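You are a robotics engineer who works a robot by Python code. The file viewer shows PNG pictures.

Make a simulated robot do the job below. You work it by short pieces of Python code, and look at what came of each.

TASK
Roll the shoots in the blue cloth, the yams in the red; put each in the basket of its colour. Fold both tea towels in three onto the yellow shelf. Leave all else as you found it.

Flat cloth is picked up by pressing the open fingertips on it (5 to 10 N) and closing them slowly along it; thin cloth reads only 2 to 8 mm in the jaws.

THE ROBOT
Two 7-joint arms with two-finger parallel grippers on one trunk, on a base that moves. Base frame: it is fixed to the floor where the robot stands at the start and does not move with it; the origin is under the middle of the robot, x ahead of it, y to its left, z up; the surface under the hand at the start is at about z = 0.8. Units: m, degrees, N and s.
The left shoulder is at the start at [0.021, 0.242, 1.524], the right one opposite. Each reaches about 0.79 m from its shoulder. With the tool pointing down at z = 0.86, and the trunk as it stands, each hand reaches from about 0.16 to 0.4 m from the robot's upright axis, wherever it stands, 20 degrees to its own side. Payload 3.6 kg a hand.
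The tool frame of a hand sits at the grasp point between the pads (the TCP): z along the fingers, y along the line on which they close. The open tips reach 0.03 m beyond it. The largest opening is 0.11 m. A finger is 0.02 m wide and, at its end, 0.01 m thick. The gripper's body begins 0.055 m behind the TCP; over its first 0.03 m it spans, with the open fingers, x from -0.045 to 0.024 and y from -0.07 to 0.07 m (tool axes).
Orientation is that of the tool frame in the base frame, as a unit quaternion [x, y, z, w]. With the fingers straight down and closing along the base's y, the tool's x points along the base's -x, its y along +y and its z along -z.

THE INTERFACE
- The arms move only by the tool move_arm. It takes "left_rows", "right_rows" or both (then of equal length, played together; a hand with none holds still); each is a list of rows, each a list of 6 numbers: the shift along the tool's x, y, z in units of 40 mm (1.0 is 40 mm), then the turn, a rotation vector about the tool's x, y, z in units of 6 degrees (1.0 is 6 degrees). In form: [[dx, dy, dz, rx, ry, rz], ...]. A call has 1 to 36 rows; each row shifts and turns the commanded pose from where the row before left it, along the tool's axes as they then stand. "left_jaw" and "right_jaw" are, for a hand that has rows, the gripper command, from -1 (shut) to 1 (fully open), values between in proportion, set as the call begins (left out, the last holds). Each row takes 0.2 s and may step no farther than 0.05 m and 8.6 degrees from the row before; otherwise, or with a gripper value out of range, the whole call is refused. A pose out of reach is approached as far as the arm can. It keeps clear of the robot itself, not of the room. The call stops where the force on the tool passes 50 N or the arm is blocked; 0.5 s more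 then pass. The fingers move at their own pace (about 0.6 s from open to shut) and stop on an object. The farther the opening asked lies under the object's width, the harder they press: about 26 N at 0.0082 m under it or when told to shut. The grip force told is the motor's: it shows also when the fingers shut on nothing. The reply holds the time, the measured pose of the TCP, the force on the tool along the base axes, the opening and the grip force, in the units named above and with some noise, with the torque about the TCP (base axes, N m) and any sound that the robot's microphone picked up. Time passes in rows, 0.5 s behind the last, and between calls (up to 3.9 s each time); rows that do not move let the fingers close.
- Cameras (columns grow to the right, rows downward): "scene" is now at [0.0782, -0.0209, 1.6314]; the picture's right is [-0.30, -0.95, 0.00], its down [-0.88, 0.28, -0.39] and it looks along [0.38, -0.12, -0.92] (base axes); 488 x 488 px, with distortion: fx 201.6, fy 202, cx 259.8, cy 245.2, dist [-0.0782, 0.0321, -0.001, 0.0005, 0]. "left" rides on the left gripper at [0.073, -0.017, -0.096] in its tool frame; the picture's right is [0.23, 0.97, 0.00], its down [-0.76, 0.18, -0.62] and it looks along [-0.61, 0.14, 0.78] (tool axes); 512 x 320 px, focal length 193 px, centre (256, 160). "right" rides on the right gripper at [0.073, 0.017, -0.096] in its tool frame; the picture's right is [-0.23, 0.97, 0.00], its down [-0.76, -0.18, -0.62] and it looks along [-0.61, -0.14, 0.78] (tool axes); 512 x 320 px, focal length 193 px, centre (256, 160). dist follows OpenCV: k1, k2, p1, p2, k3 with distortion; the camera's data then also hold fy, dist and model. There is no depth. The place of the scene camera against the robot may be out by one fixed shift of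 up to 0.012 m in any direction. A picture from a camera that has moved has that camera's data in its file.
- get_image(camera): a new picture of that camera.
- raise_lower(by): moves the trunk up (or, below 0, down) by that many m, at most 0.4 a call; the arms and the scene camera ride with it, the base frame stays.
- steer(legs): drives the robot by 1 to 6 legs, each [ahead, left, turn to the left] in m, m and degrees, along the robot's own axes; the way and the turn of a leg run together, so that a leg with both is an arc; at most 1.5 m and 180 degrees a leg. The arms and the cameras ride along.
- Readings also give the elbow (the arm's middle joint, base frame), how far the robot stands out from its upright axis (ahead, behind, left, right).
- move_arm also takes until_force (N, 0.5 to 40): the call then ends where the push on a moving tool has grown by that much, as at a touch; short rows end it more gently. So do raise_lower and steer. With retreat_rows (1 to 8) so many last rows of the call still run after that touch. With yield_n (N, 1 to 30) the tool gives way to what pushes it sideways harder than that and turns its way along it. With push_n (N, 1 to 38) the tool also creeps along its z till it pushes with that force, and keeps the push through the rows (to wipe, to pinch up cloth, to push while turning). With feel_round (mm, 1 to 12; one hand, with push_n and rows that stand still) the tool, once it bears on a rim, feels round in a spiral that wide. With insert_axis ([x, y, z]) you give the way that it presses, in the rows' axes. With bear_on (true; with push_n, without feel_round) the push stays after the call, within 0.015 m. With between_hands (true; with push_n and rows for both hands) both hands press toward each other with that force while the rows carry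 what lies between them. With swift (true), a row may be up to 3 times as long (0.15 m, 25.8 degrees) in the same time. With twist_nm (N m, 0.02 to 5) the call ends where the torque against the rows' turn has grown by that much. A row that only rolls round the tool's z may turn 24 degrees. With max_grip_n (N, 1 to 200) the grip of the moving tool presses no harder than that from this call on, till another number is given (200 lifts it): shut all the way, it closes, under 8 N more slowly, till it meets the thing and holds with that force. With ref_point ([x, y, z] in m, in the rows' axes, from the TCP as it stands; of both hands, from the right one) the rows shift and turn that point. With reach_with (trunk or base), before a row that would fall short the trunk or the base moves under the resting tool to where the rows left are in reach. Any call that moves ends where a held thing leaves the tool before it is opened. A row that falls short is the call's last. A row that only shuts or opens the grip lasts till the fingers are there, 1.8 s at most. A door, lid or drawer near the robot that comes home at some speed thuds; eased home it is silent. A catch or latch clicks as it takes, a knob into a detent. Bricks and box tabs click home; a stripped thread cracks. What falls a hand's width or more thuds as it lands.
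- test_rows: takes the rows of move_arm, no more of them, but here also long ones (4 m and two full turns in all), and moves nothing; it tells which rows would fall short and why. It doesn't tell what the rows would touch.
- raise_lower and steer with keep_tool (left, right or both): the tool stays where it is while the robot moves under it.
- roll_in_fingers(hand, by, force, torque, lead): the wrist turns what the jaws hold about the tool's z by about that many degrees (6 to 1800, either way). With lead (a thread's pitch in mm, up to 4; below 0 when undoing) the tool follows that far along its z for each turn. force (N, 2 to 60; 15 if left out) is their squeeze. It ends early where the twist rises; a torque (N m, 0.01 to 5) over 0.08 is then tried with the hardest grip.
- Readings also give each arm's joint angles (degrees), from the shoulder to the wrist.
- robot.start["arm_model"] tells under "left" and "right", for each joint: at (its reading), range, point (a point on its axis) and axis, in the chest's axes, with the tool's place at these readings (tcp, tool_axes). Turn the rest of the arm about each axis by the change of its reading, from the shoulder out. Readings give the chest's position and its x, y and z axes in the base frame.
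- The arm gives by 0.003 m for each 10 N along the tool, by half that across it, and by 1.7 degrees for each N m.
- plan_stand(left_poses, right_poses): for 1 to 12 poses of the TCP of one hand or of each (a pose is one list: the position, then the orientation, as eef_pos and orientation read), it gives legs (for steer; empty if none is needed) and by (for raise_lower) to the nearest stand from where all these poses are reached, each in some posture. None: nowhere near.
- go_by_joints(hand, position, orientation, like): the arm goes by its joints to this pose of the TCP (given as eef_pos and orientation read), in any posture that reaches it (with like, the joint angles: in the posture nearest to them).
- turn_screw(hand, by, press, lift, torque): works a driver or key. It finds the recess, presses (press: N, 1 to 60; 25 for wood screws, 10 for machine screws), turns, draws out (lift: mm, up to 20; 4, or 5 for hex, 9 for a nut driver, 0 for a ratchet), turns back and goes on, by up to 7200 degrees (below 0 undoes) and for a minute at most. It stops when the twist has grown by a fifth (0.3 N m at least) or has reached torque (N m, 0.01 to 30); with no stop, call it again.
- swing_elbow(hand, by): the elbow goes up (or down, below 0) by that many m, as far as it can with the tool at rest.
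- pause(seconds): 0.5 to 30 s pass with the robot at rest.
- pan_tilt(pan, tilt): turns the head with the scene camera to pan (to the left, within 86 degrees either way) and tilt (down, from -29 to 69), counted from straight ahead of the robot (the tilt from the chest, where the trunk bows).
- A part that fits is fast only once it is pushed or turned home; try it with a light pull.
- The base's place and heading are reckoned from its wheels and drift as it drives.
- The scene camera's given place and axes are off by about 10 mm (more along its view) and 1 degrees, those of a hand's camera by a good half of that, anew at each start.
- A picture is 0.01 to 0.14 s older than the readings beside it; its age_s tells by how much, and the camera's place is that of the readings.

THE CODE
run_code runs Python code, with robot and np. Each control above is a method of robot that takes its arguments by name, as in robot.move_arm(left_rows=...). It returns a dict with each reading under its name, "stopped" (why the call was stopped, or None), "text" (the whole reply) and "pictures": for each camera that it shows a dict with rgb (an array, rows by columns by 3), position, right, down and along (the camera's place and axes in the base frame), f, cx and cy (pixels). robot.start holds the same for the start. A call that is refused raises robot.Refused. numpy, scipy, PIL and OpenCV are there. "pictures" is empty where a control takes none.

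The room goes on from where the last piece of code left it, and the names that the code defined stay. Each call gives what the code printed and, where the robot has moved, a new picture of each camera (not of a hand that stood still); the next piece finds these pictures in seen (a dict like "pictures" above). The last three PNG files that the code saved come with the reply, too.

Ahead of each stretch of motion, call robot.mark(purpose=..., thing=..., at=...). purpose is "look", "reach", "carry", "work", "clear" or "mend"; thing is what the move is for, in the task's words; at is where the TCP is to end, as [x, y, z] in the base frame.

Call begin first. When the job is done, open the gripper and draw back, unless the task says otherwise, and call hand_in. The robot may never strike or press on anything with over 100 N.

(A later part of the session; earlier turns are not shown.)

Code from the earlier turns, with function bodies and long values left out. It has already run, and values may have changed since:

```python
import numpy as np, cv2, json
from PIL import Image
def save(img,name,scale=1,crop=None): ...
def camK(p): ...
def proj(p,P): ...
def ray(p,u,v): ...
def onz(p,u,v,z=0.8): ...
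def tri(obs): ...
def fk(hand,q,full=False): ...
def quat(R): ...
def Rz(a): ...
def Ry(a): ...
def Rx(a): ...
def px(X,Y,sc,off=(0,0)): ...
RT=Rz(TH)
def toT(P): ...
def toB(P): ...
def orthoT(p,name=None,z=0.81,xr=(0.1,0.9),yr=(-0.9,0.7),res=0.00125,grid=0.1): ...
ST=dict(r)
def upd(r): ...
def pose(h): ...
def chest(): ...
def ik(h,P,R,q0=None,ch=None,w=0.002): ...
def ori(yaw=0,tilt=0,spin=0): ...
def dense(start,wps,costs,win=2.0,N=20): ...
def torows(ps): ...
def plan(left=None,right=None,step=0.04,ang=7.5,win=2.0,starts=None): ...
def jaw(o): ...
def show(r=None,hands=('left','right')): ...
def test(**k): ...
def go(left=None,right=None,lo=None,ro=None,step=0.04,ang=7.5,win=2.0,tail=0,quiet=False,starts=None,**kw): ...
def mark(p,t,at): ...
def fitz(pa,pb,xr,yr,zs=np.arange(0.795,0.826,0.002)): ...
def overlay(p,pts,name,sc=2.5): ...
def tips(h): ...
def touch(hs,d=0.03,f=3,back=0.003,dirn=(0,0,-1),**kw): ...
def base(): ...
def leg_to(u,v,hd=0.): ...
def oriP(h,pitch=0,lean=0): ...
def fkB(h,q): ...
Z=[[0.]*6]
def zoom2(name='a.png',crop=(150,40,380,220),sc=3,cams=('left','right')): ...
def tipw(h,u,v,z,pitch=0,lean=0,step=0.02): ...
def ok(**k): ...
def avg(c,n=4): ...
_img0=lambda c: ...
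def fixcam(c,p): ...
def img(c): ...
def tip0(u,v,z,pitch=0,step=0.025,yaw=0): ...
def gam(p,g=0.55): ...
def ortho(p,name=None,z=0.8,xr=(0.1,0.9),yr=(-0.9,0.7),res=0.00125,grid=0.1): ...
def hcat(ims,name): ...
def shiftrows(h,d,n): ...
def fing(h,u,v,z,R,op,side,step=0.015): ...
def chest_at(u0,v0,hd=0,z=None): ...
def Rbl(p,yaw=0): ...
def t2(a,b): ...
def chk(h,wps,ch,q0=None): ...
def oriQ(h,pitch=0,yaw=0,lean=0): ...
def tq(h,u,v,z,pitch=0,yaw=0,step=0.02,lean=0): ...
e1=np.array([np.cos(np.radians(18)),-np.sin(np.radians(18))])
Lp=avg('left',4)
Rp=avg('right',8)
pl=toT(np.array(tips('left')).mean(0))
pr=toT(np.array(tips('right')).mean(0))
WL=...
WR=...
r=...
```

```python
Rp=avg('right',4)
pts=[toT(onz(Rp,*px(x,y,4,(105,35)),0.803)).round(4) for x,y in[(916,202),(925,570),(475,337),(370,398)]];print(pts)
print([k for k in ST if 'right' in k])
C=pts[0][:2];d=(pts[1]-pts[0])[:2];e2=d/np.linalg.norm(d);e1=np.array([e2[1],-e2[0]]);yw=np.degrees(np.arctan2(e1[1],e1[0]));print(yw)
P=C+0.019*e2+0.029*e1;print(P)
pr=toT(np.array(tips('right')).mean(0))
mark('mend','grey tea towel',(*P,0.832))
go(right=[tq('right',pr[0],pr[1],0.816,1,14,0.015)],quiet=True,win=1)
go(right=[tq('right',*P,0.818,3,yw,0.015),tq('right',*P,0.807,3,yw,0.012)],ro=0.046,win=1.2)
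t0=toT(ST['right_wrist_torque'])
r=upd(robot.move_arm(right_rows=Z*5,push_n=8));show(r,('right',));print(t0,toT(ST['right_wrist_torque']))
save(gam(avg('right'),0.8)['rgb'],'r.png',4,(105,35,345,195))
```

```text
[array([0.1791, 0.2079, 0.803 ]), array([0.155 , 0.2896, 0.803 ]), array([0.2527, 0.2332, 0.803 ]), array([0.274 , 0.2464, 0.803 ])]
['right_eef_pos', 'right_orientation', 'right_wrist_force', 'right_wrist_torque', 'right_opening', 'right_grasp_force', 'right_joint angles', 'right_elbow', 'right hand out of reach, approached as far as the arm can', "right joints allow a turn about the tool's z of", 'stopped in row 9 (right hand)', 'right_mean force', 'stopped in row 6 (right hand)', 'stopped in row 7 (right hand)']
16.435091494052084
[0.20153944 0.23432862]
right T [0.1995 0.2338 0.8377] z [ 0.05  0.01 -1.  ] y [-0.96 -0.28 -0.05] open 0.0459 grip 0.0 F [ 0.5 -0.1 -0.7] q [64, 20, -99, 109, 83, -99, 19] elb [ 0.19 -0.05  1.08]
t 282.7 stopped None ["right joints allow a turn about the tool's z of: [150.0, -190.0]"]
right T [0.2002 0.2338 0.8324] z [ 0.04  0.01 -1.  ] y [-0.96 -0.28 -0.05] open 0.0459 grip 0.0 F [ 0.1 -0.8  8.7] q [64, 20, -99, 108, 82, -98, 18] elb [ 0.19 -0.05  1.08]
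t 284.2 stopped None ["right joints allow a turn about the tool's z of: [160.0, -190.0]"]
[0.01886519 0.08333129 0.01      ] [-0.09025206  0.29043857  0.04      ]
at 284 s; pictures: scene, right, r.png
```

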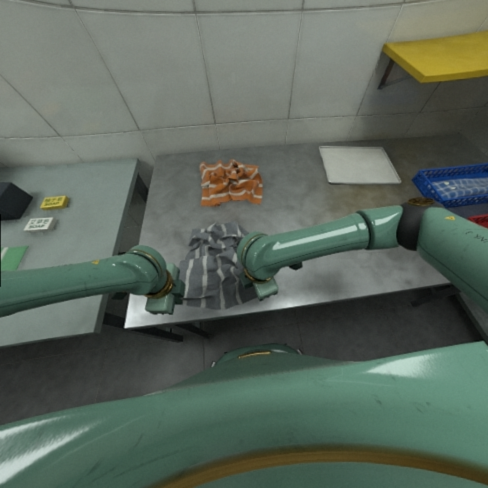

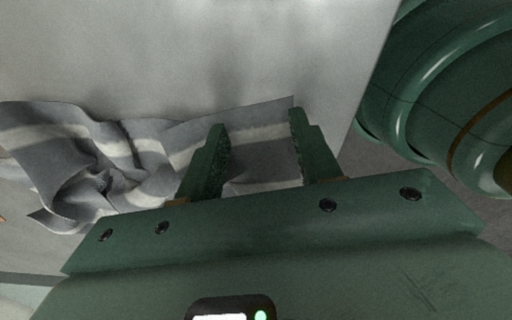

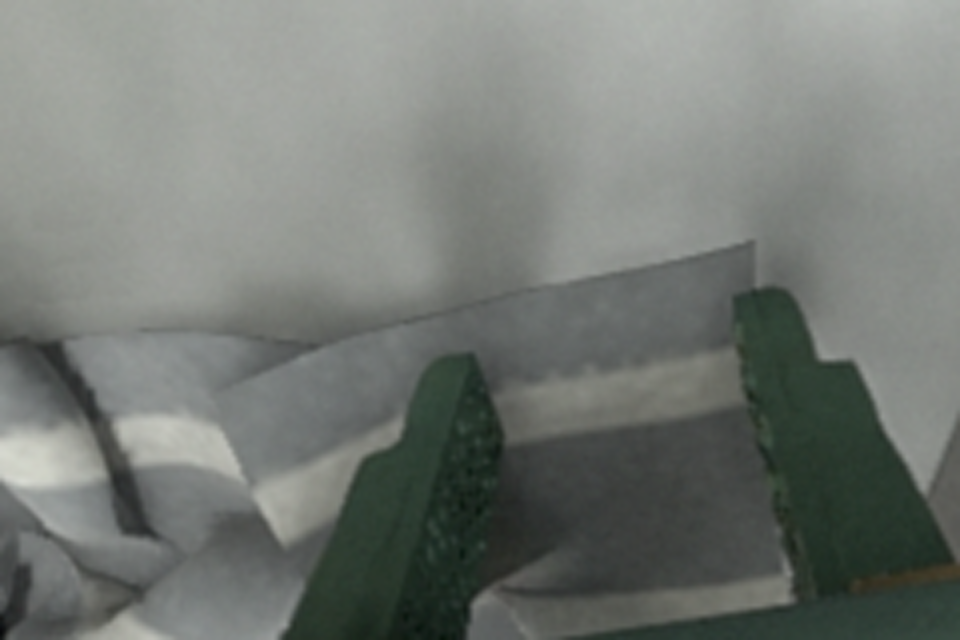

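```python
def turnrows(h,axis_t,deg,n=1):
    p,R=pose(h);v=R.T@toB(axis_t)*deg/6/n
    return [[0.,0.,0.]+[float(x) for x in v]]*n
def bal(h,t0,f0):
    "where the push bears, along the closing line (m; + = away from the robot)"
    p,R=pose(h);y=toT(R[:,1]);y=y*np.sign(y[0]);F=toT(ST[h+'_wrist_force'])-f0;T=toT(ST[h+'_wrist_torque'])-t0
    T=T-np.cross(0.03*toT(R[:,2]),F);ax=np.cross(y,[0,0,1])
    return round(float(T@ax/F[2]),4),round(float(F[2]),1)
f0=np.array([0.5,-0.1,-0.7]);print(bal('right',t0,f0))
r=upd(robot.move_arm(right_rows=turnrows('right',np.r_[e2,0],1.3)+Z*2,push_n=8));show(r,('right',));b=bal('right',t0,f0);print(b)
if abs(b[0])<0.019:
    r=upd(robot.move_arm(right_rows=shiftrows('right',np.r_[0.012*e1,0],4)+Z*3,right_jaw=-1,push_n=8,max_grip_n=20));show(r,('right',))
save(gam(avg('right'),0.8)['rgb'],'r.png',4,(105,35,345,195))
```

```text
(-0.024, 9.4)
right T [0.2003 0.2346 0.8318] z [ 0.02  0.01 -1.  ] y [-0.96 -0.29 -0.03] open 0.0459 grip 0.0 F [ 0.8 -1.3  8.8] q [64, 19, -99, 107, 84, -98, 17] elb [ 0.19 -0.05  1.08]
t 284.9 stopped None ["right joints allow a turn about the tool's z of: [160.0, -190.0]"]
(-0.0169, 9.5)
right T [0.2119 0.238  0.8318] z [ 0.03  0.01 -1.  ] y [-0.96 -0.29 -0.03] open 0.0025 grip 20.3 F [ 0.4 -0.4  4.9] q [64, 18, -98, 105, 84, -98, 16] elb [ 0.19 -0.05  1.08]
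t 286.5 stopped None ["right joints allow a turn about the tool's z of: [160.0, -190.0]"]
at 287 s; pictures: scene, right, r.png
```

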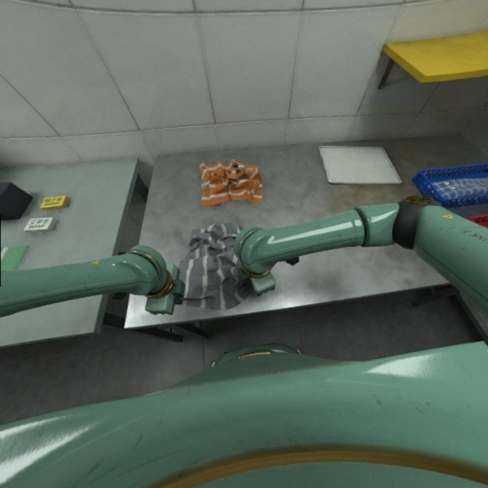

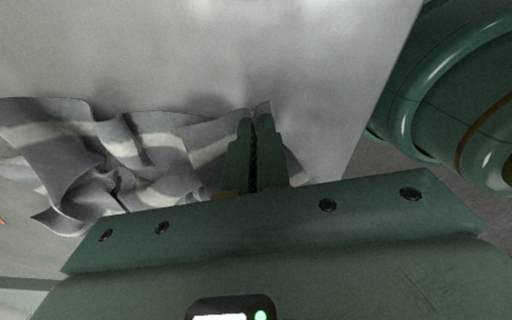

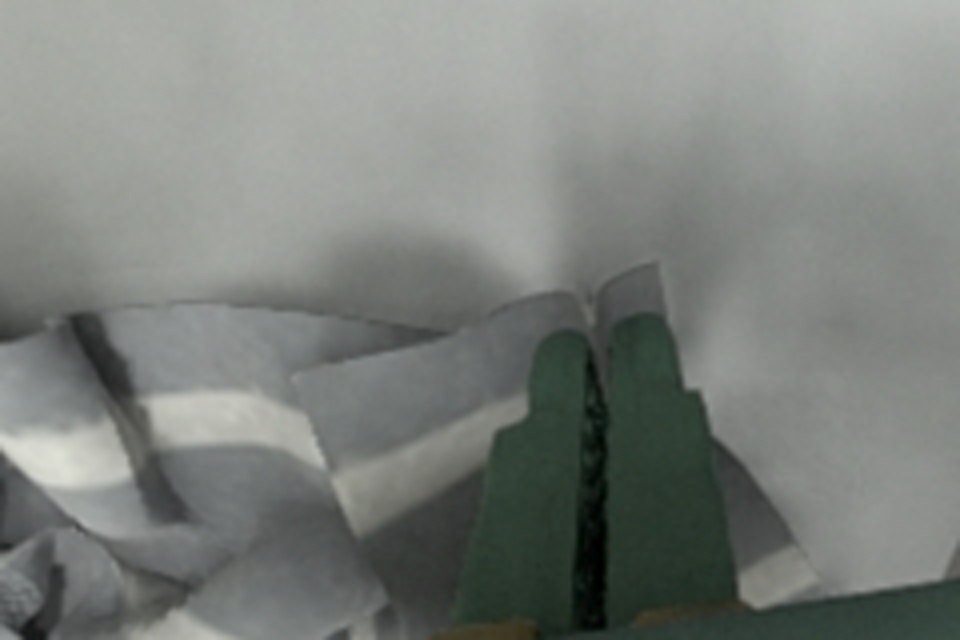

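```python
WL=[tq('left',0.215,0.462,0.90,5,-2,0.035),tq('left',0.33,0.44,1.10,28,0,0.045),tq('left',0.38,0.385,1.27,45,0,0.045)]
WR=[tq('right',0.225,0.232,0.90,5,6,0.035),tq('right',0.33,0.20,1.10,28,0,0.045),tq('right',0.38,0.140,1.27,45,0,0.045)]
if ok(left=WL,right=WR):
    mark('carry','grey tea towel',WL[-1][0])
    go(left=WL,right=WR,tail=2)
S=avg('scene');save(S['rgb'],'s.png',2)
```

```text
left T [0.36   0.384  1.2878] z [ 0.7   0.01 -0.71] y [0.71 0.   0.7 ] open 0.0027 grip 26.0 F [ 0.4 -2.   1. ] q [115, 34, -77, 116, 112, -121, 30] elb [0.18 0.66 1.34]
right T [0.36   0.1386 1.2876] z [ 0.7   0.   -0.71] y [-0.71  0.   -0.7 ] open 0.0025 grip 20.6 F [ 0.3 -0.5 -0.7] q [115, 36, -76, 118, 112, -121, 30] elb [ 0.19 -0.14  1.34]
t 290.7 stopped None ["left joints allow a turn about the tool's z of: [220.0, -150.0]", "right joints allow a turn about the tool's z of: [150.0, -220.0]"]
at 291 s; pictures: scene, right, left, s.png
```

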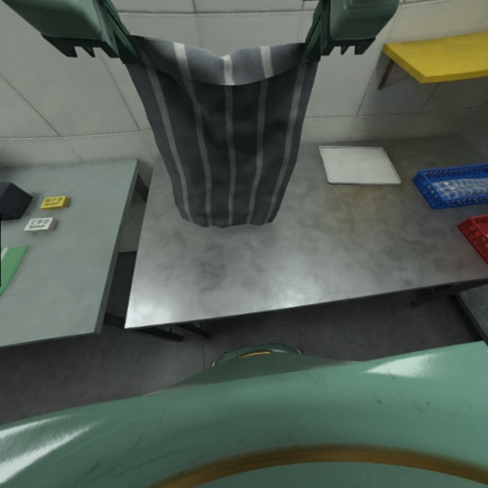

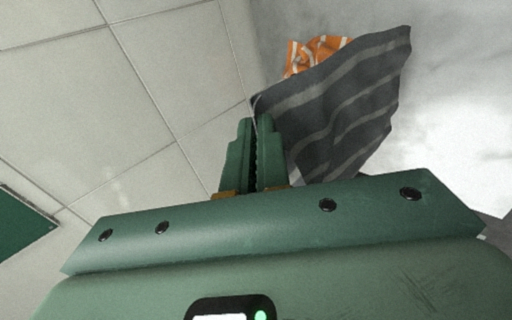

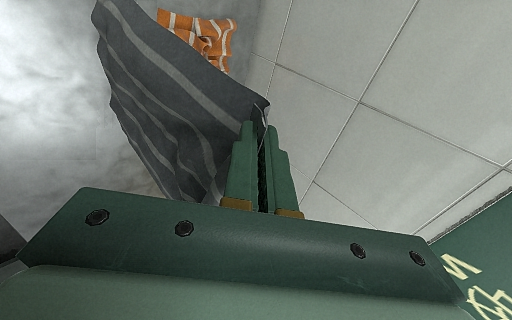

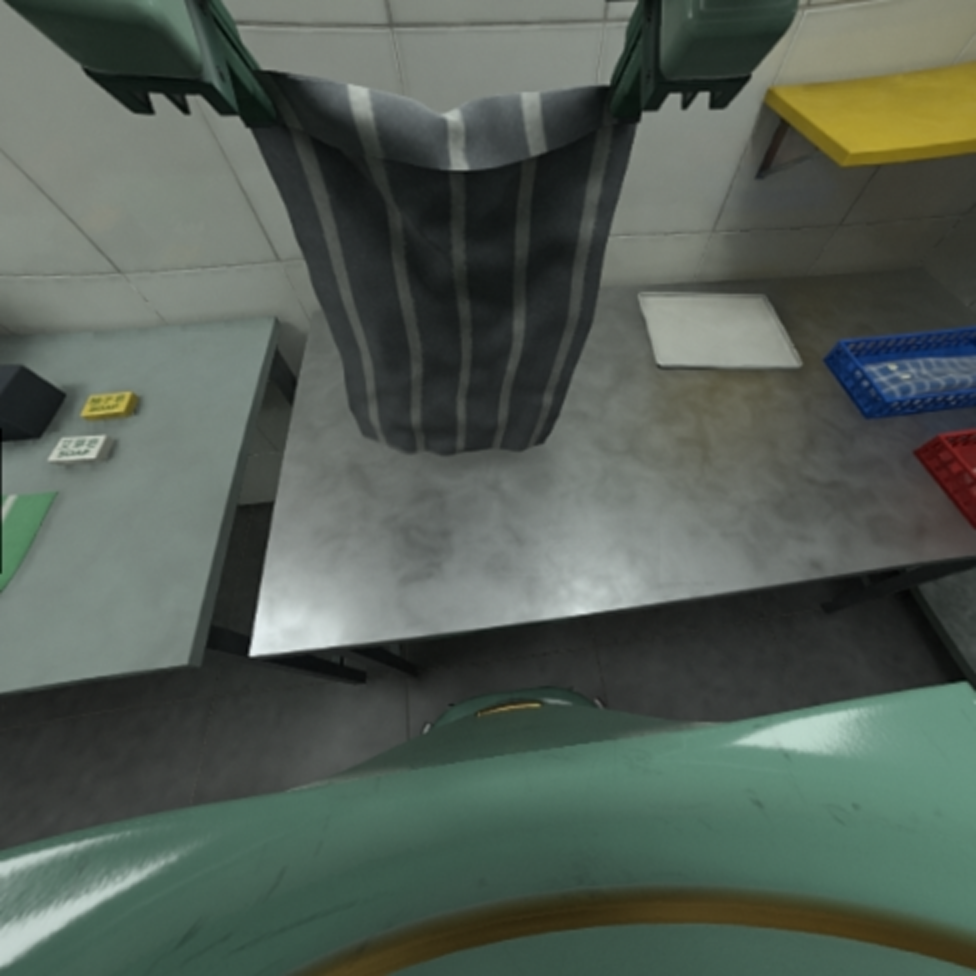

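```python
def onu(p,x,y,u):
    c,r=ray(p,x,y);c=toT(c);r=toT(r);return c+r*(u-c[0])/r[0]
def orthoU(p,name,u,vr,zr,res=0.0007,grid=0.05):
    V=np.arange(vr[1],vr[0],-res);Zs=np.arange(zr[1],zr[0],-res)
    G=np.stack([np.full((len(Zs),len(V)),u),*np.meshgrid(V,Zs)],-1)
    uv=proj(p,G@RT.T).astype(np.float32)
    im=cv2.remap(np.ascontiguousarray(p['rgb']),uv[...,0],uv[...,1],cv2.INTER_CUBIC)
    for v in np.arange(np.ceil(vr[0]/grid)*grid,vr[1],grid):
        x=int((vr[1]-v)/res);im[::3,min(x,im.shape[1]-1)]=(0,255,0);cv2.putText(im,'%d'%round(v*100),(x-10,12),0,0.4,(255,255,0))
    for z in np.arange(np.ceil(zr[0]/grid)*grid,zr[1],grid):
        y=int((zr[1]-z)/res);im[min(y,im.shape[0]-1),::3]=(0,255,0);cv2.putText(im,'%d'%round(z*100),(0,y+4),0,0.4,(255,255,0))
    Image.fromarray(im).save(name)
S=avg('scene',8);Lp=avg('left',6);Rp=avg('right',6)
orthoU(gam(S,0.7),'o.png',0.38,(0.05,0.47),(0.8,1.33))
save(gam(Lp,0.7)['rgb'],'l.png',4,(80,0,300,220));save(gam(Rp,0.7)['rgb'],'r.png',4,(220,0,440,220))
```

```text
at 292 s; pictures: o.png, l.png, r.png
```

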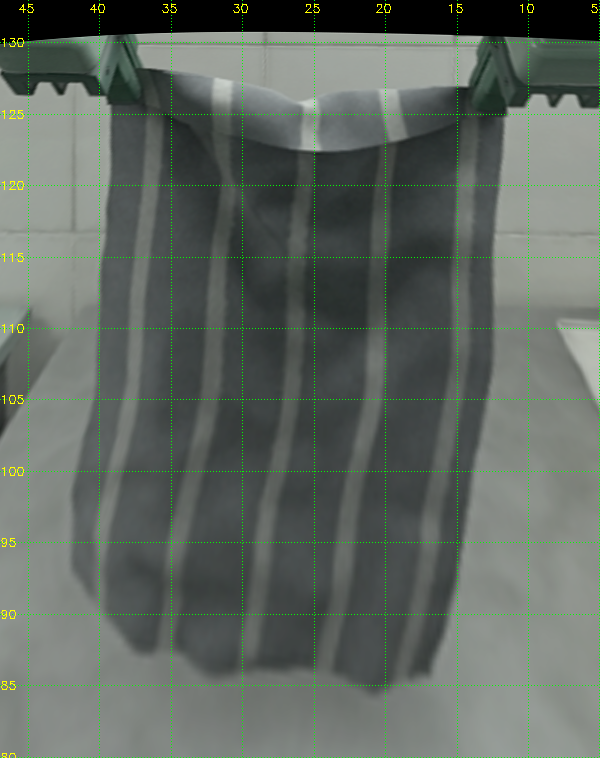

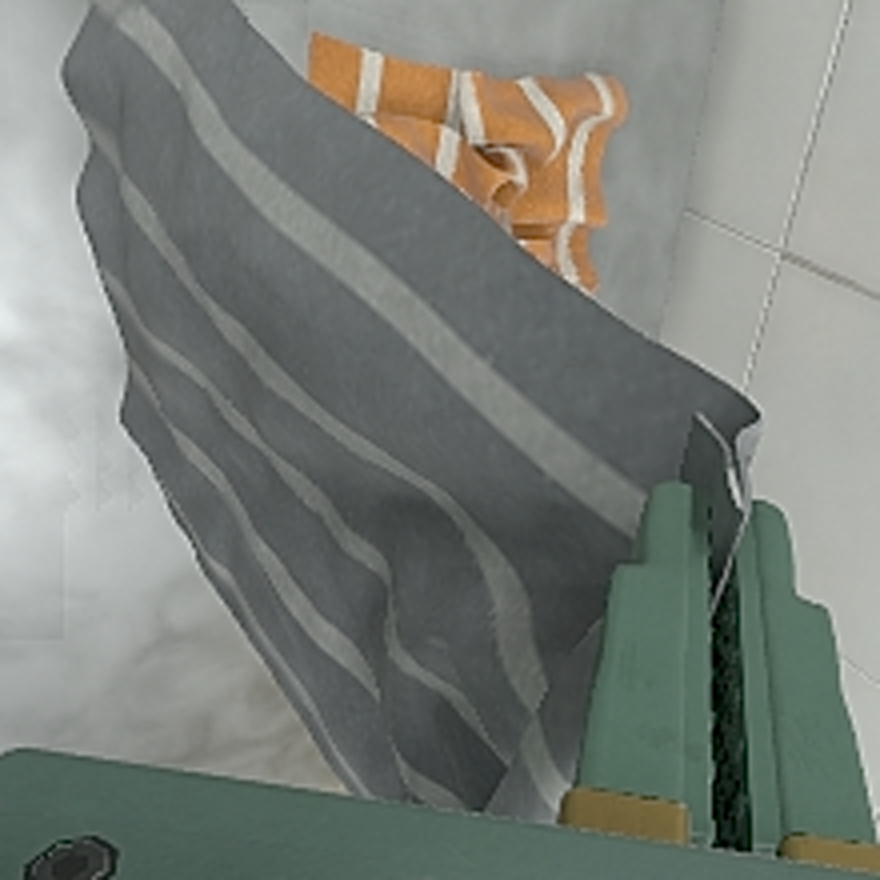

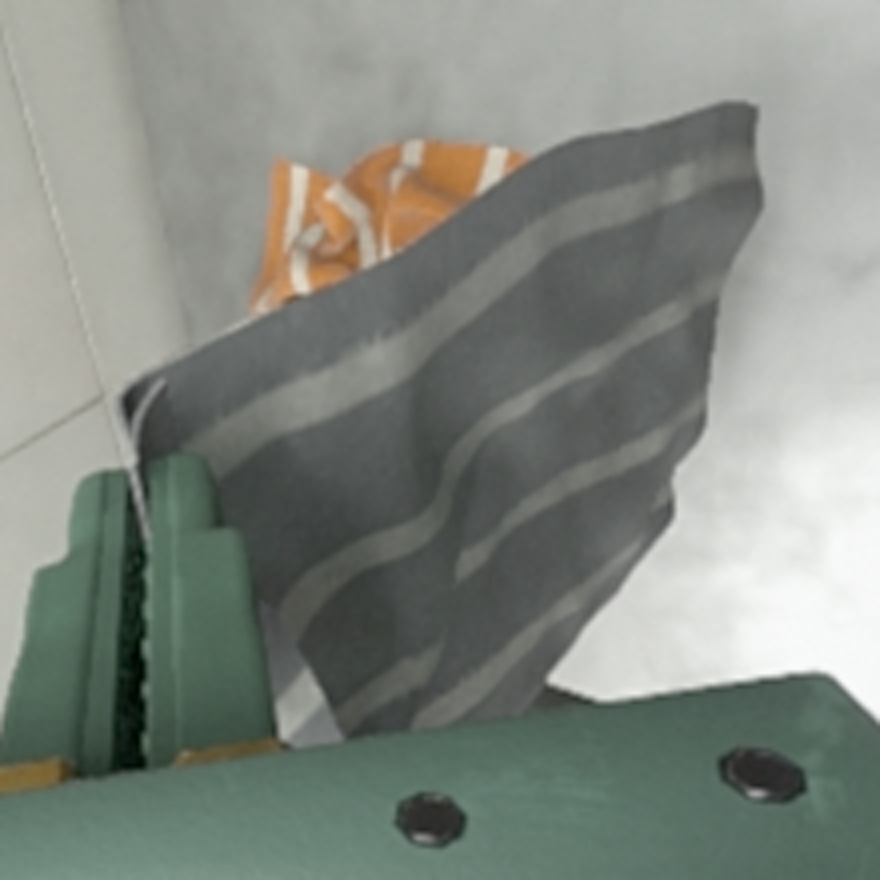

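```python
mark('carry','grey tea towel',(0.32,0.145,1.288))
r=upd(robot.steer(legs=[leg_to(-0.165,0.02,0)]));show(r);print(base())
vc=0.02;hw=0.1225
def lay(h):
    s=1 if h=='left' else -1;dz=-0.022 if h=='left' else 0;du=0.022 if h=='left' else 0
    return [tq(h,0.53,vc+s*hw,1.245+dz,48,0,0.04),tq(h,0.39,vc+s*hw,1.125+dz,38,0,0.028),tq(h,0.15,vc+s*hw,0.885+dz,8,0,0.03),tq(h,0.075+du,vc+s*hw,0.815,0,0,0.025)]
print(ok(left=lay('left'),right=lay('right')),len(plan(lay('left'),lay('right'))['left']))
S=avg('scene',4);orthoU(gam(S,0.7),'o.png',toT(np.array(tips('left')).mean(0))[0],(-0.2,0.25),(0.8,1.33))
```

```text
left T [0.3222 0.137  1.2872] z [ 0.7  -0.   -0.71] y [ 0.71 -0.01  0.7 ] open 0.0027 grip 25.9 F [ 0.2 -1.2  1. ] q [115, 34, -77, 116, 112, -121, 30] elb [0.15 0.41 1.34]
right T [ 0.3195 -0.1082  1.287 ] z [ 0.7  -0.01 -0.71] y [-0.71  0.01 -0.7 ] open 0.0025 grip 20.7 F [ 0.1 -0.3 -0.4] q [115, 36, -76, 118, 112, -121, 30] elb [ 0.14 -0.38  1.34]
t 294.1 stopped None []
(array([-0.1647,  0.022 ]), -0.5)
True 29
at 295 s; pictures: scene, right, left, o.png
```

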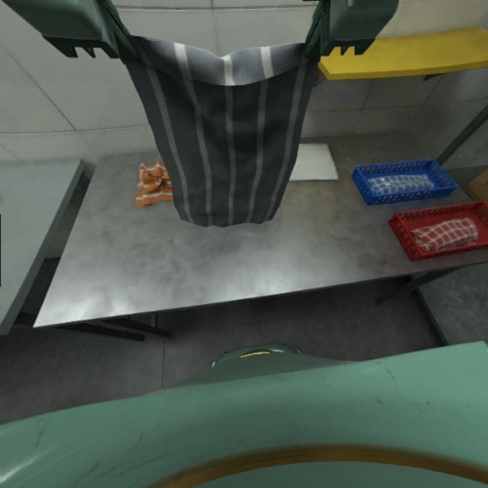

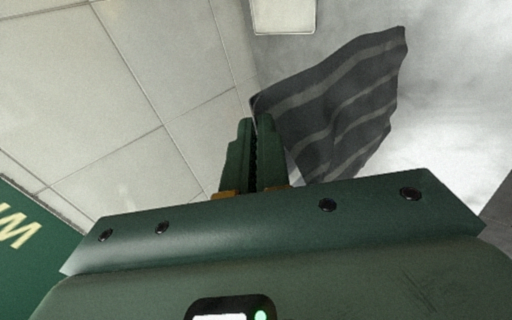

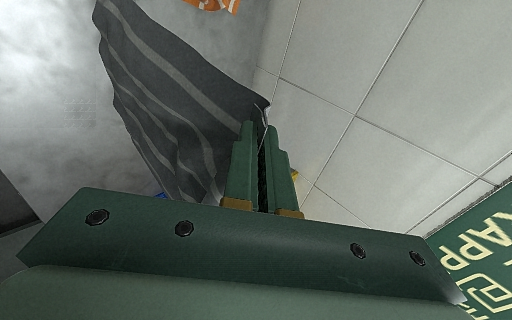

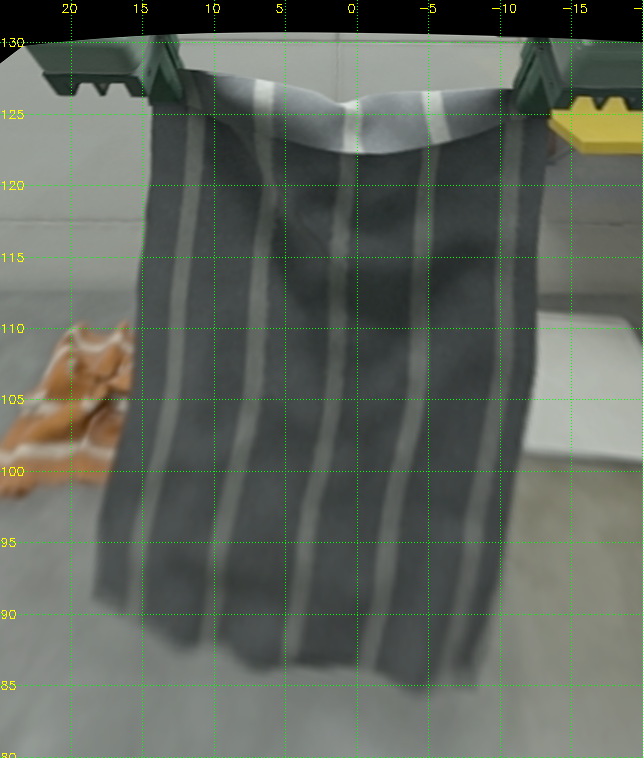

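```python
vc=0.01
def lay(h):
    s=1 if h=='left' else -1;dz=-0.04 if h=='left' else 0;du=0.043 if h=='left' else 0
    return [tq(h,0.53,vc+s*hw,1.25+dz,48,0,0.04),tq(h,0.385,vc+s*hw,1.125+dz,38,0,0.026),tq(h,0.16+du/2,vc+s*hw,0.90+dz/2,8,0,0.03),tq(h,0.066+du,vc+s*hw,0.815,0,0,0.025)]
if ok(left=lay('left'),right=lay('right')):
    mark('carry','grey tea towel',lay('left')[-1][0])
    go(left=lay('left'),right=lay('right'))
S=avg('scene',4);orthoT(S,'o.png',0.803,(0.02,0.62),(-0.25,0.27),0.0007,0.05)
```

```text
left T [0.1087 0.1322 0.8456] z [ 0.  0. -1.] y [ 1. -0.  0.] open 0.0027 grip 26.0 F [-0.5 -0.5  0.1] q [61, 35, -100, 125, 80, -101, 37] elb [0.11 0.42 1.09]
right T [ 0.0656 -0.1127  0.8448] z [ 0.  0. -1.] y [-1.  0. -0.] open 0.0025 grip 19.9 F [ 0.6 -0.  -0.6] q [57, 40, -103, 133, 75, -103, 41] elb [ 0.09 -0.4   1.08]
t 303.0 stopped None ["left joints allow a turn about the tool's z of: [210.0, -140.0]", "right joints allow a turn about the tool's z of: [130.0, -230.0]"]
at 303 s; pictures: scene, right, left, o.png
```

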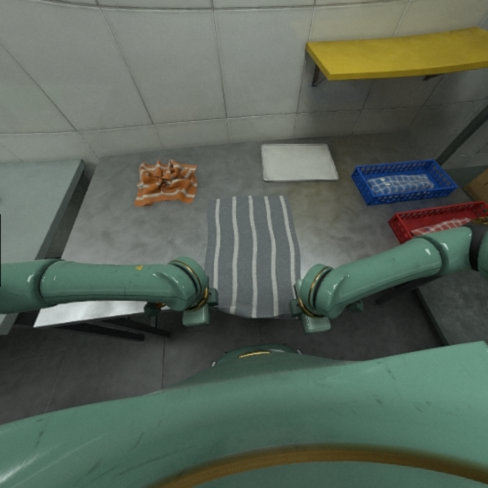

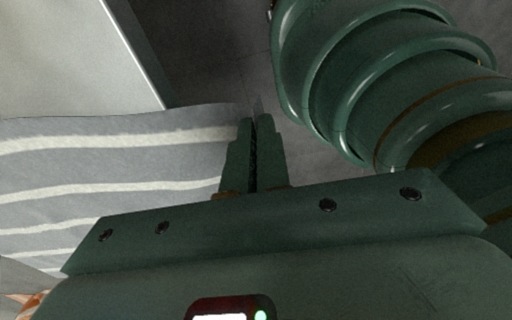

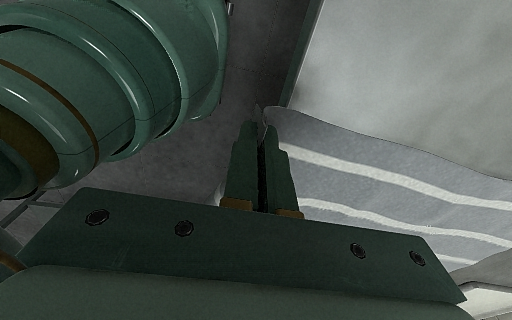

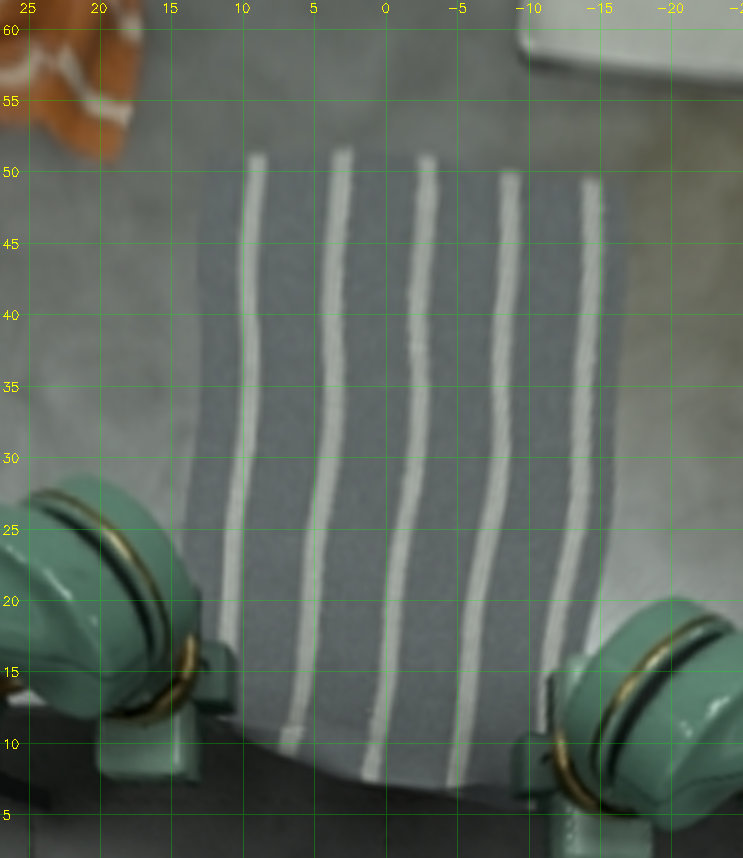

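```python
WL=[tq('left',0.107,0.132,0.822,0,0,0.006),tq('left',0.112,0.131,0.855,0,0,0.025),tq('left',0.195,0.125,0.865,0,-4,0.03)]
WR=[tq('right',0.064,-0.113,0.822,0,0,0.006),tq('right',0.070,-0.114,0.855,0,0,0.025),tq('right',0.175,-0.128,0.865,0,-4,0.03)]
mark('reach','grey tea towel',WL[-1][0])
go(left=WL,right=WR,lo=0.052,ro=0.052,win=1.5,tail=1)
S=avg('scene',6);Lp=avg('left',6);Rp=avg('right',6)
save(gam(S,0.7)['rgb'],'s.png',5,(170,180,350,360))
save(gam(Lp,0.7)['rgb'],'l.png',2);save(gam(Rp,0.7)['rgb'],'r.png',2)
```

```text
left T [0.1956 0.1249 0.8948] z [-0.  0. -1.] y [ 1.   -0.07 -0.  ] open 0.0519 grip 0.0 F [-0.5 -0.3  0.4] q [70, 33, -92, 116, 95, -103, 23] elb [0.14 0.41 1.12]
right T [ 0.1753 -0.1284  0.8952] z [-0. -0. -1.] y [-1.    0.06  0.  ] open 0.0525 grip 0.1 F [ 0.6 -0.  -0.7] q [69, 42, -93, 123, 93, -101, 28] elb [ 0.11 -0.41  1.13]
t 305.2 stopped None ["left joints allow a turn about the tool's z of: [190.0, -150.0]", "right joints allow a turn about the tool's z of: [140.0, -200.0]"]
at 306 s; pictures: scene, right, left, s.png, l.png, r.png
```

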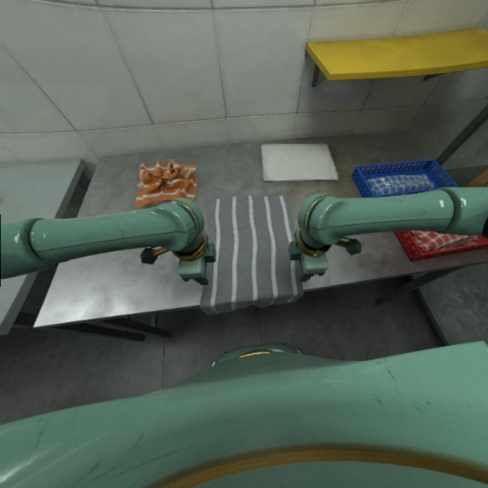

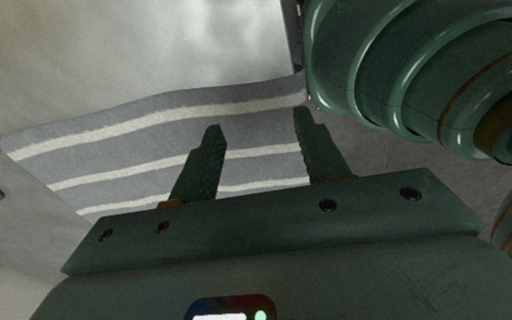

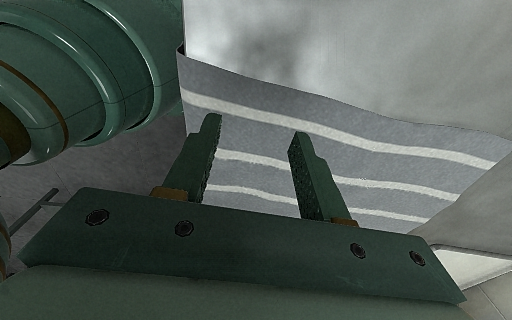

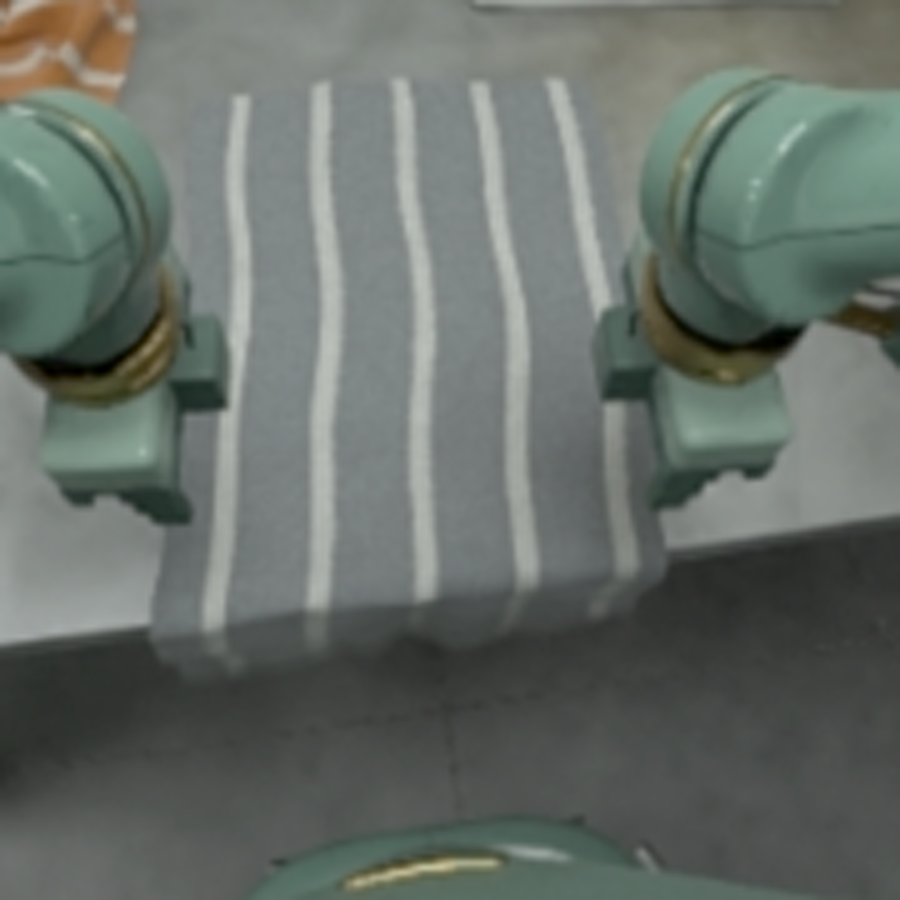

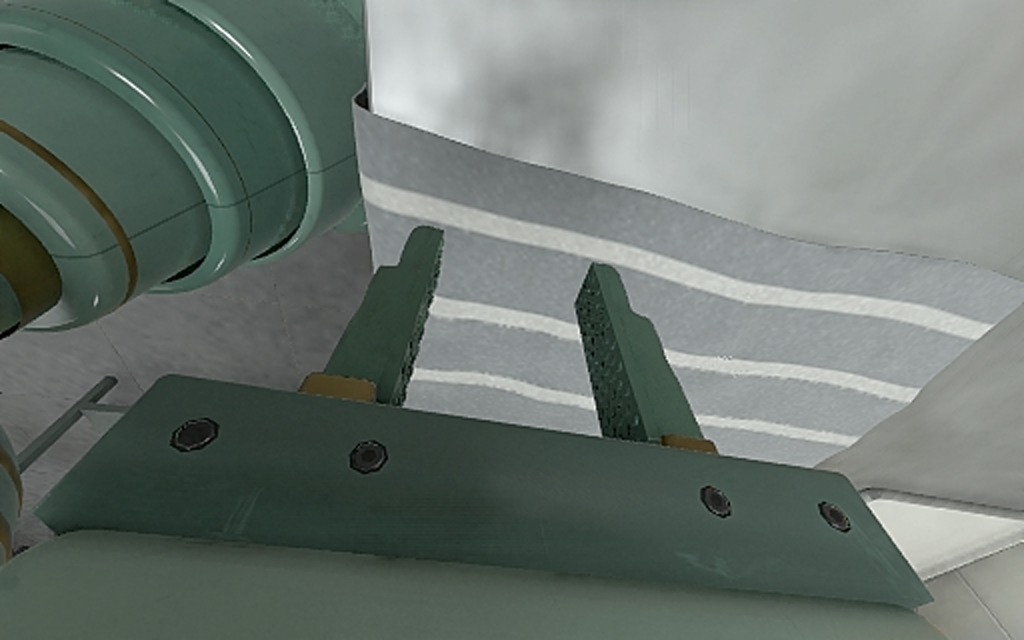

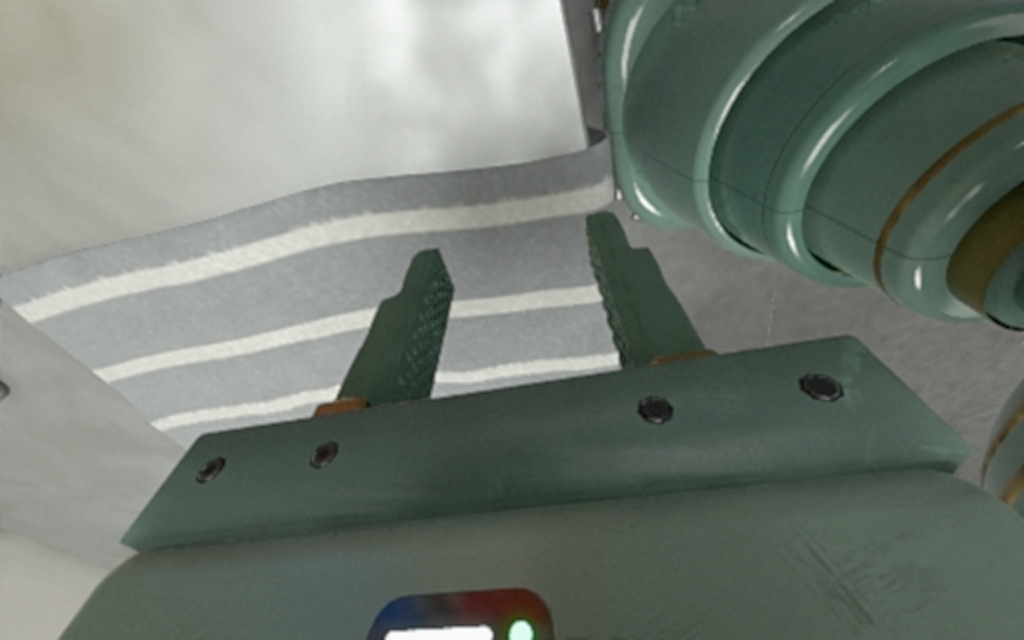

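```python
S=avg('scene',12)
print(toT(S['position']))
orthoU(gam(S,0.5),'o.png',0.115,(-0.2,0.22),(0.62,0.86),0.0005,0.02)
orthoT(gam(Lp,0.8),'ol.png',0.803,(0.08,0.56),(-0.02,0.22),0.0005,0.02)
orthoT(gam(Rp,0.8),'or.png',0.803,(0.08,0.56),(-0.22,0.02),0.0005,0.02)
```

```text
[-0.02842899  0.00932805  1.3618    ]
at 306 s; pictures: o.png, ol.png, or.png
```

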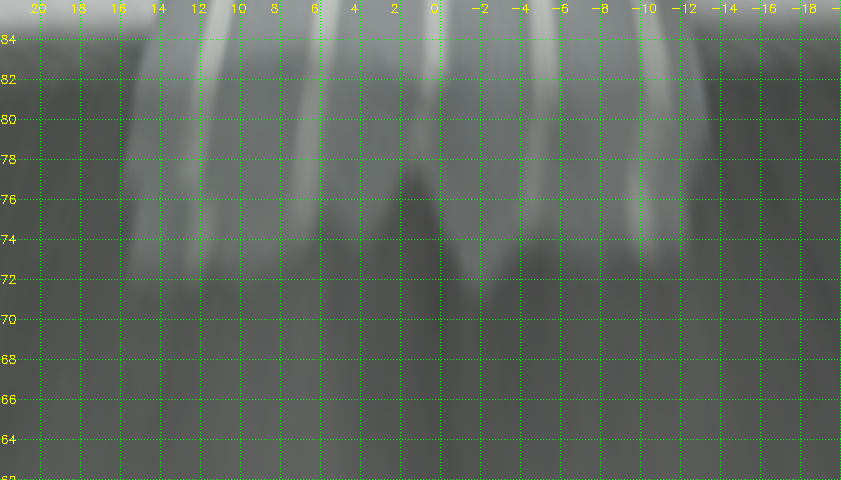

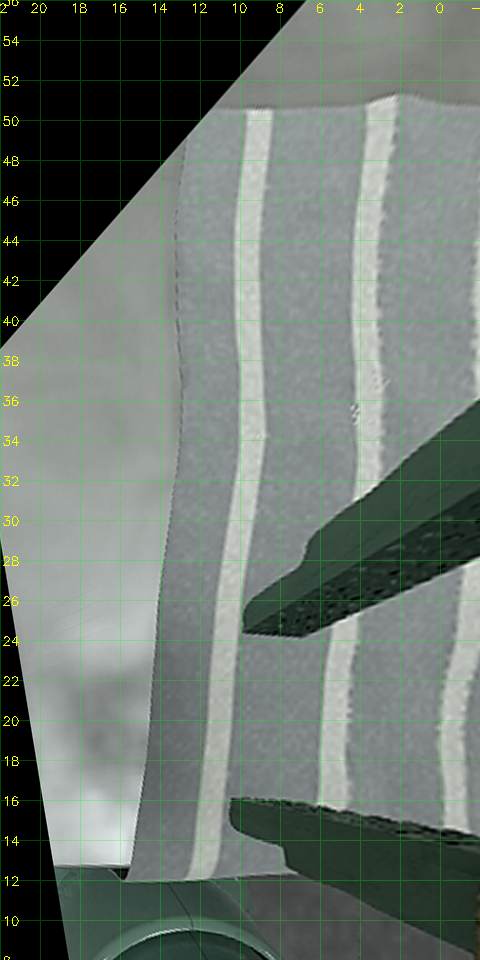

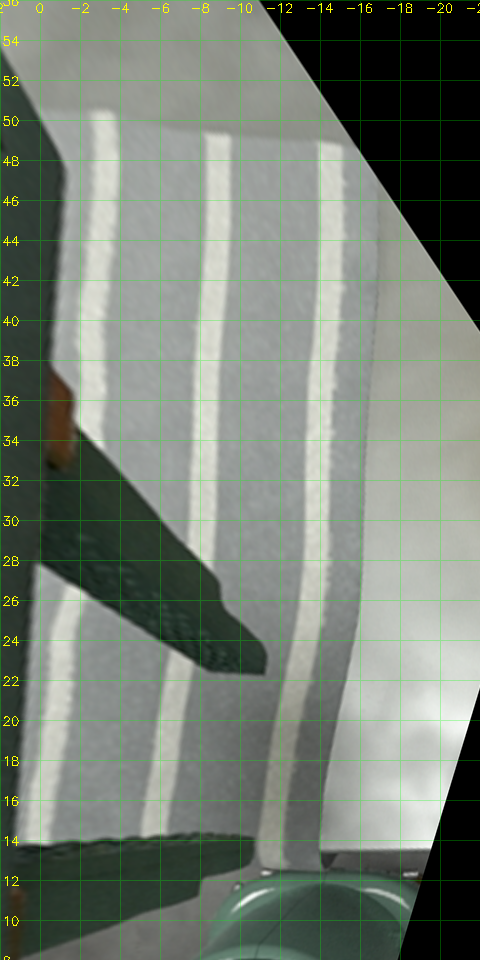

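```python
WL=[tq('left',0.187,0.131,0.807,0,-4,0.02)]
WR=[tq('right',0.172,-0.128,0.807,0,-4,0.02)]
mark('reach','grey tea towel',WL[-1][0])
go(left=WL,right=WR,lo=0.046,ro=0.046,quiet=True)
T0={h:(toT(ST[h+'_wrist_torque']),toT(ST[h+'_wrist_force'])) for h in('left','right')}
r=upd(robot.move_arm(left_rows=Z*5,right_rows=Z*5,push_n=8));show(r)
B={h:bal(h,*T0[h]) for h in T0};print(B)
if all(abs(b[0])<0.019 and b[1]>5 for b in B.values()):
    r=upd(robot.move_arm(left_rows=Z*7,right_rows=Z*7,left_jaw=-1,right_jaw=-1,push_n=8,max_grip_n=20));show(r)
save(gam(avg('left'),0.8)['rgb'],'l.png',4,(145,35,385,195));save(gam(avg('right'),0.8)['rgb'],'r.png',4,(125,35,365,195))
```

```text
left T [0.1866 0.131  0.8313] z [-0.01 -0.   -1.  ] y [ 1.   -0.07 -0.01] open 0.0459 grip 0.1 F [-0.9  0.6  9.5] q [61, 33, -93, 110, 84, -96, 16] elb [0.12 0.41 1.09]
right T [ 0.1718 -0.1277  0.8312] z [ 0. -0. -1.] y [-1.    0.07 -0.  ] open 0.0455 grip 0.1 F [ 1.9 -1.3  8.4] q [61, 40, -95, 115, 82, -94, 23] elb [ 0.1 -0.4  1.1]
t 308.6 stopped None ["left joints allow a turn about the tool's z of: [190.0, -150.0]", "right joints allow a turn about the tool's z of: [150.0, -190.0]"]
{'left': (-0.0119, 9.5), 'right': (-0.0044, 8.8)}
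left T [0.1864 0.1307 0.8316] z [ 0. -0. -1.] y [ 1.   -0.07  0.  ] open 0.0024 grip 25.6 F [-0.6 -0.3  5.7] q [61, 33, -94, 110, 84, -96, 16] elb [0.12 0.41 1.09]
right T [ 0.1714 -0.1268  0.8314] z [ 0.  0. -1.] y [-1.    0.07 -0.  ] open 0.0025 grip 25.8 F [-1.7  1.3  8.9] q [61, 40, -94, 115, 82, -94, 23] elb [ 0.1 -0.4  1.1]
t 311.8 stopped None ["left joints allow a turn about the tool's z of: [190.0, -150.0]", "right joints allow a turn about the tool's z of: [150.0, -190.0]"]
at 312 s; pictures: scene, right, left, l.png, r.png
```

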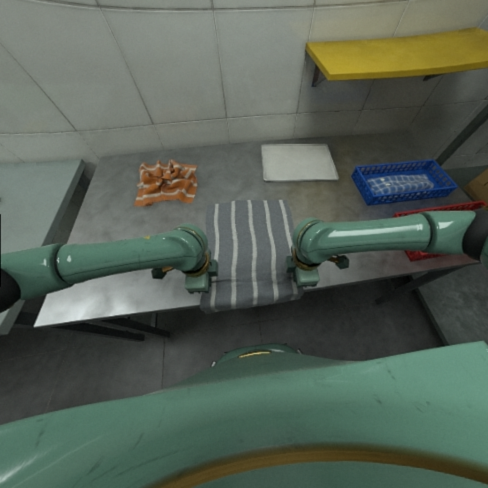

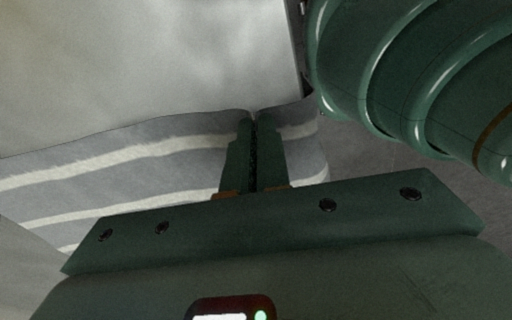

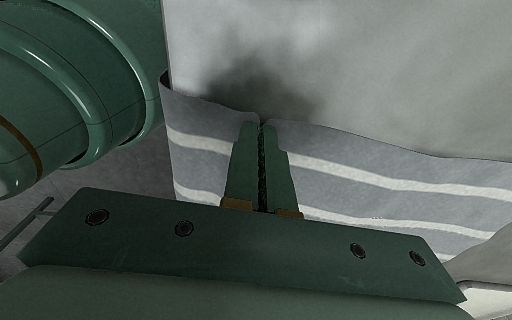

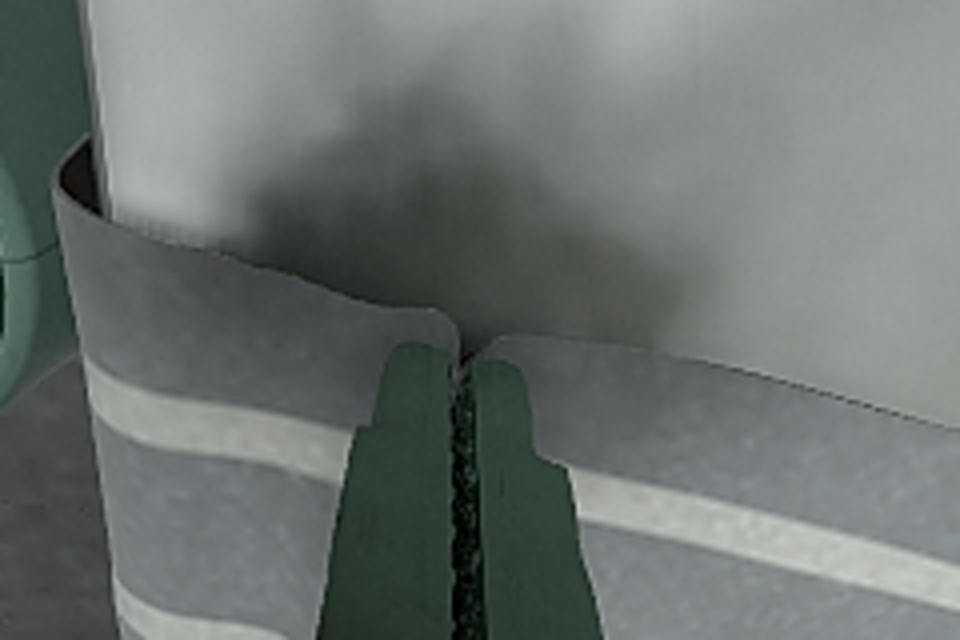

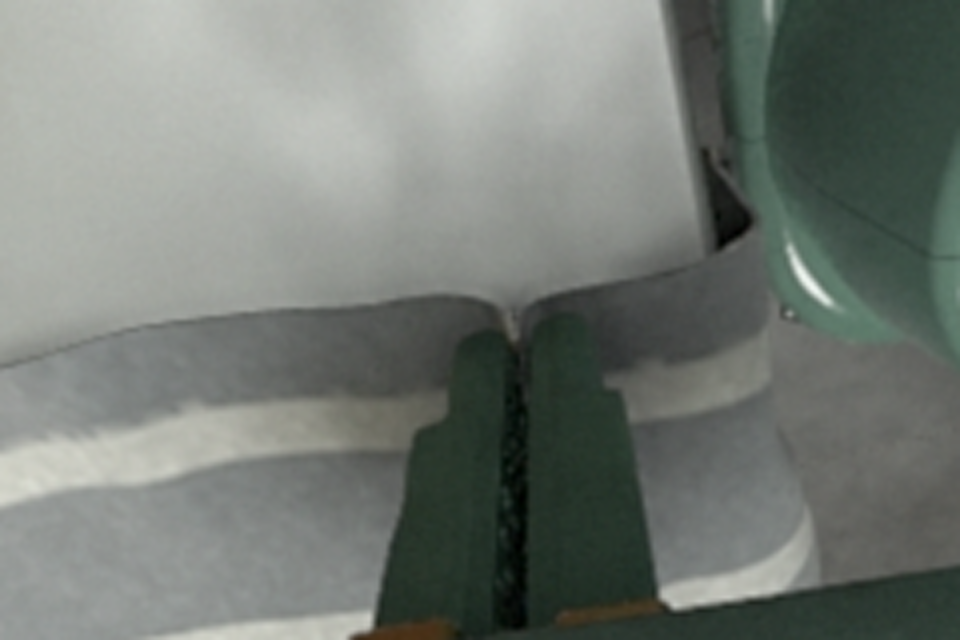

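```python
vc=0.002;hw=0.1305
def up(h):
    s=1 if h=='left' else -1
    return [tq(h,0.205+s*0.004,vc+s*hw,0.90,5,-2,0.035),tq(h,0.29,vc+s*hw,1.09,32,0,0.045),tq(h,0.33,vc+s*hw,1.24,55,0,0.045)]
if ok(left=up('left'),right=up('right')):
    mark('carry','grey tea towel',up('left')[-1][0])
    go(left=up('left'),right=up('right'),tail=2)
S=avg('scene',6);orthoU(gam(S,0.6),'o.png',0.33,(-0.2,0.2),(0.85,1.3),0.0006,0.05)
Lp=avg('left',6);Rp=avg('right',6)
save(gam(Lp,0.7)['rgb'],'l.png',3,(20,0,320,240));save(gam(Rp,0.7)['rgb'],'r.png',3,(200,0,500,240))
```

```text
left T [0.3073 0.1325 1.2543] z [ 0.82  0.   -0.58] y [0.58 0.   0.82] open 0.0022 grip 25.7 F [ 0.7 -1.9  1. ] q [110, 35, -79, 128, 99, -124, 40] elb [0.15 0.42 1.32]
right T [ 0.3066 -0.1285  1.2545] z [ 0.82 -0.   -0.57] y [-0.57 -0.   -0.82] open 0.0024 grip 26.2 F [ 0.3  0.1 -0.7] q [108, 42, -77, 131, 97, -120, 34] elb [ 0.13 -0.41  1.3 ]
t 315.3 stopped None ["left joints allow a turn about the tool's z of: [220.0, -130.0]", "right joints allow a turn about the tool's z of: [140.0, -220.0]"]
at 318 s; pictures: scene, right, left, o.png, l.png, r.png
```

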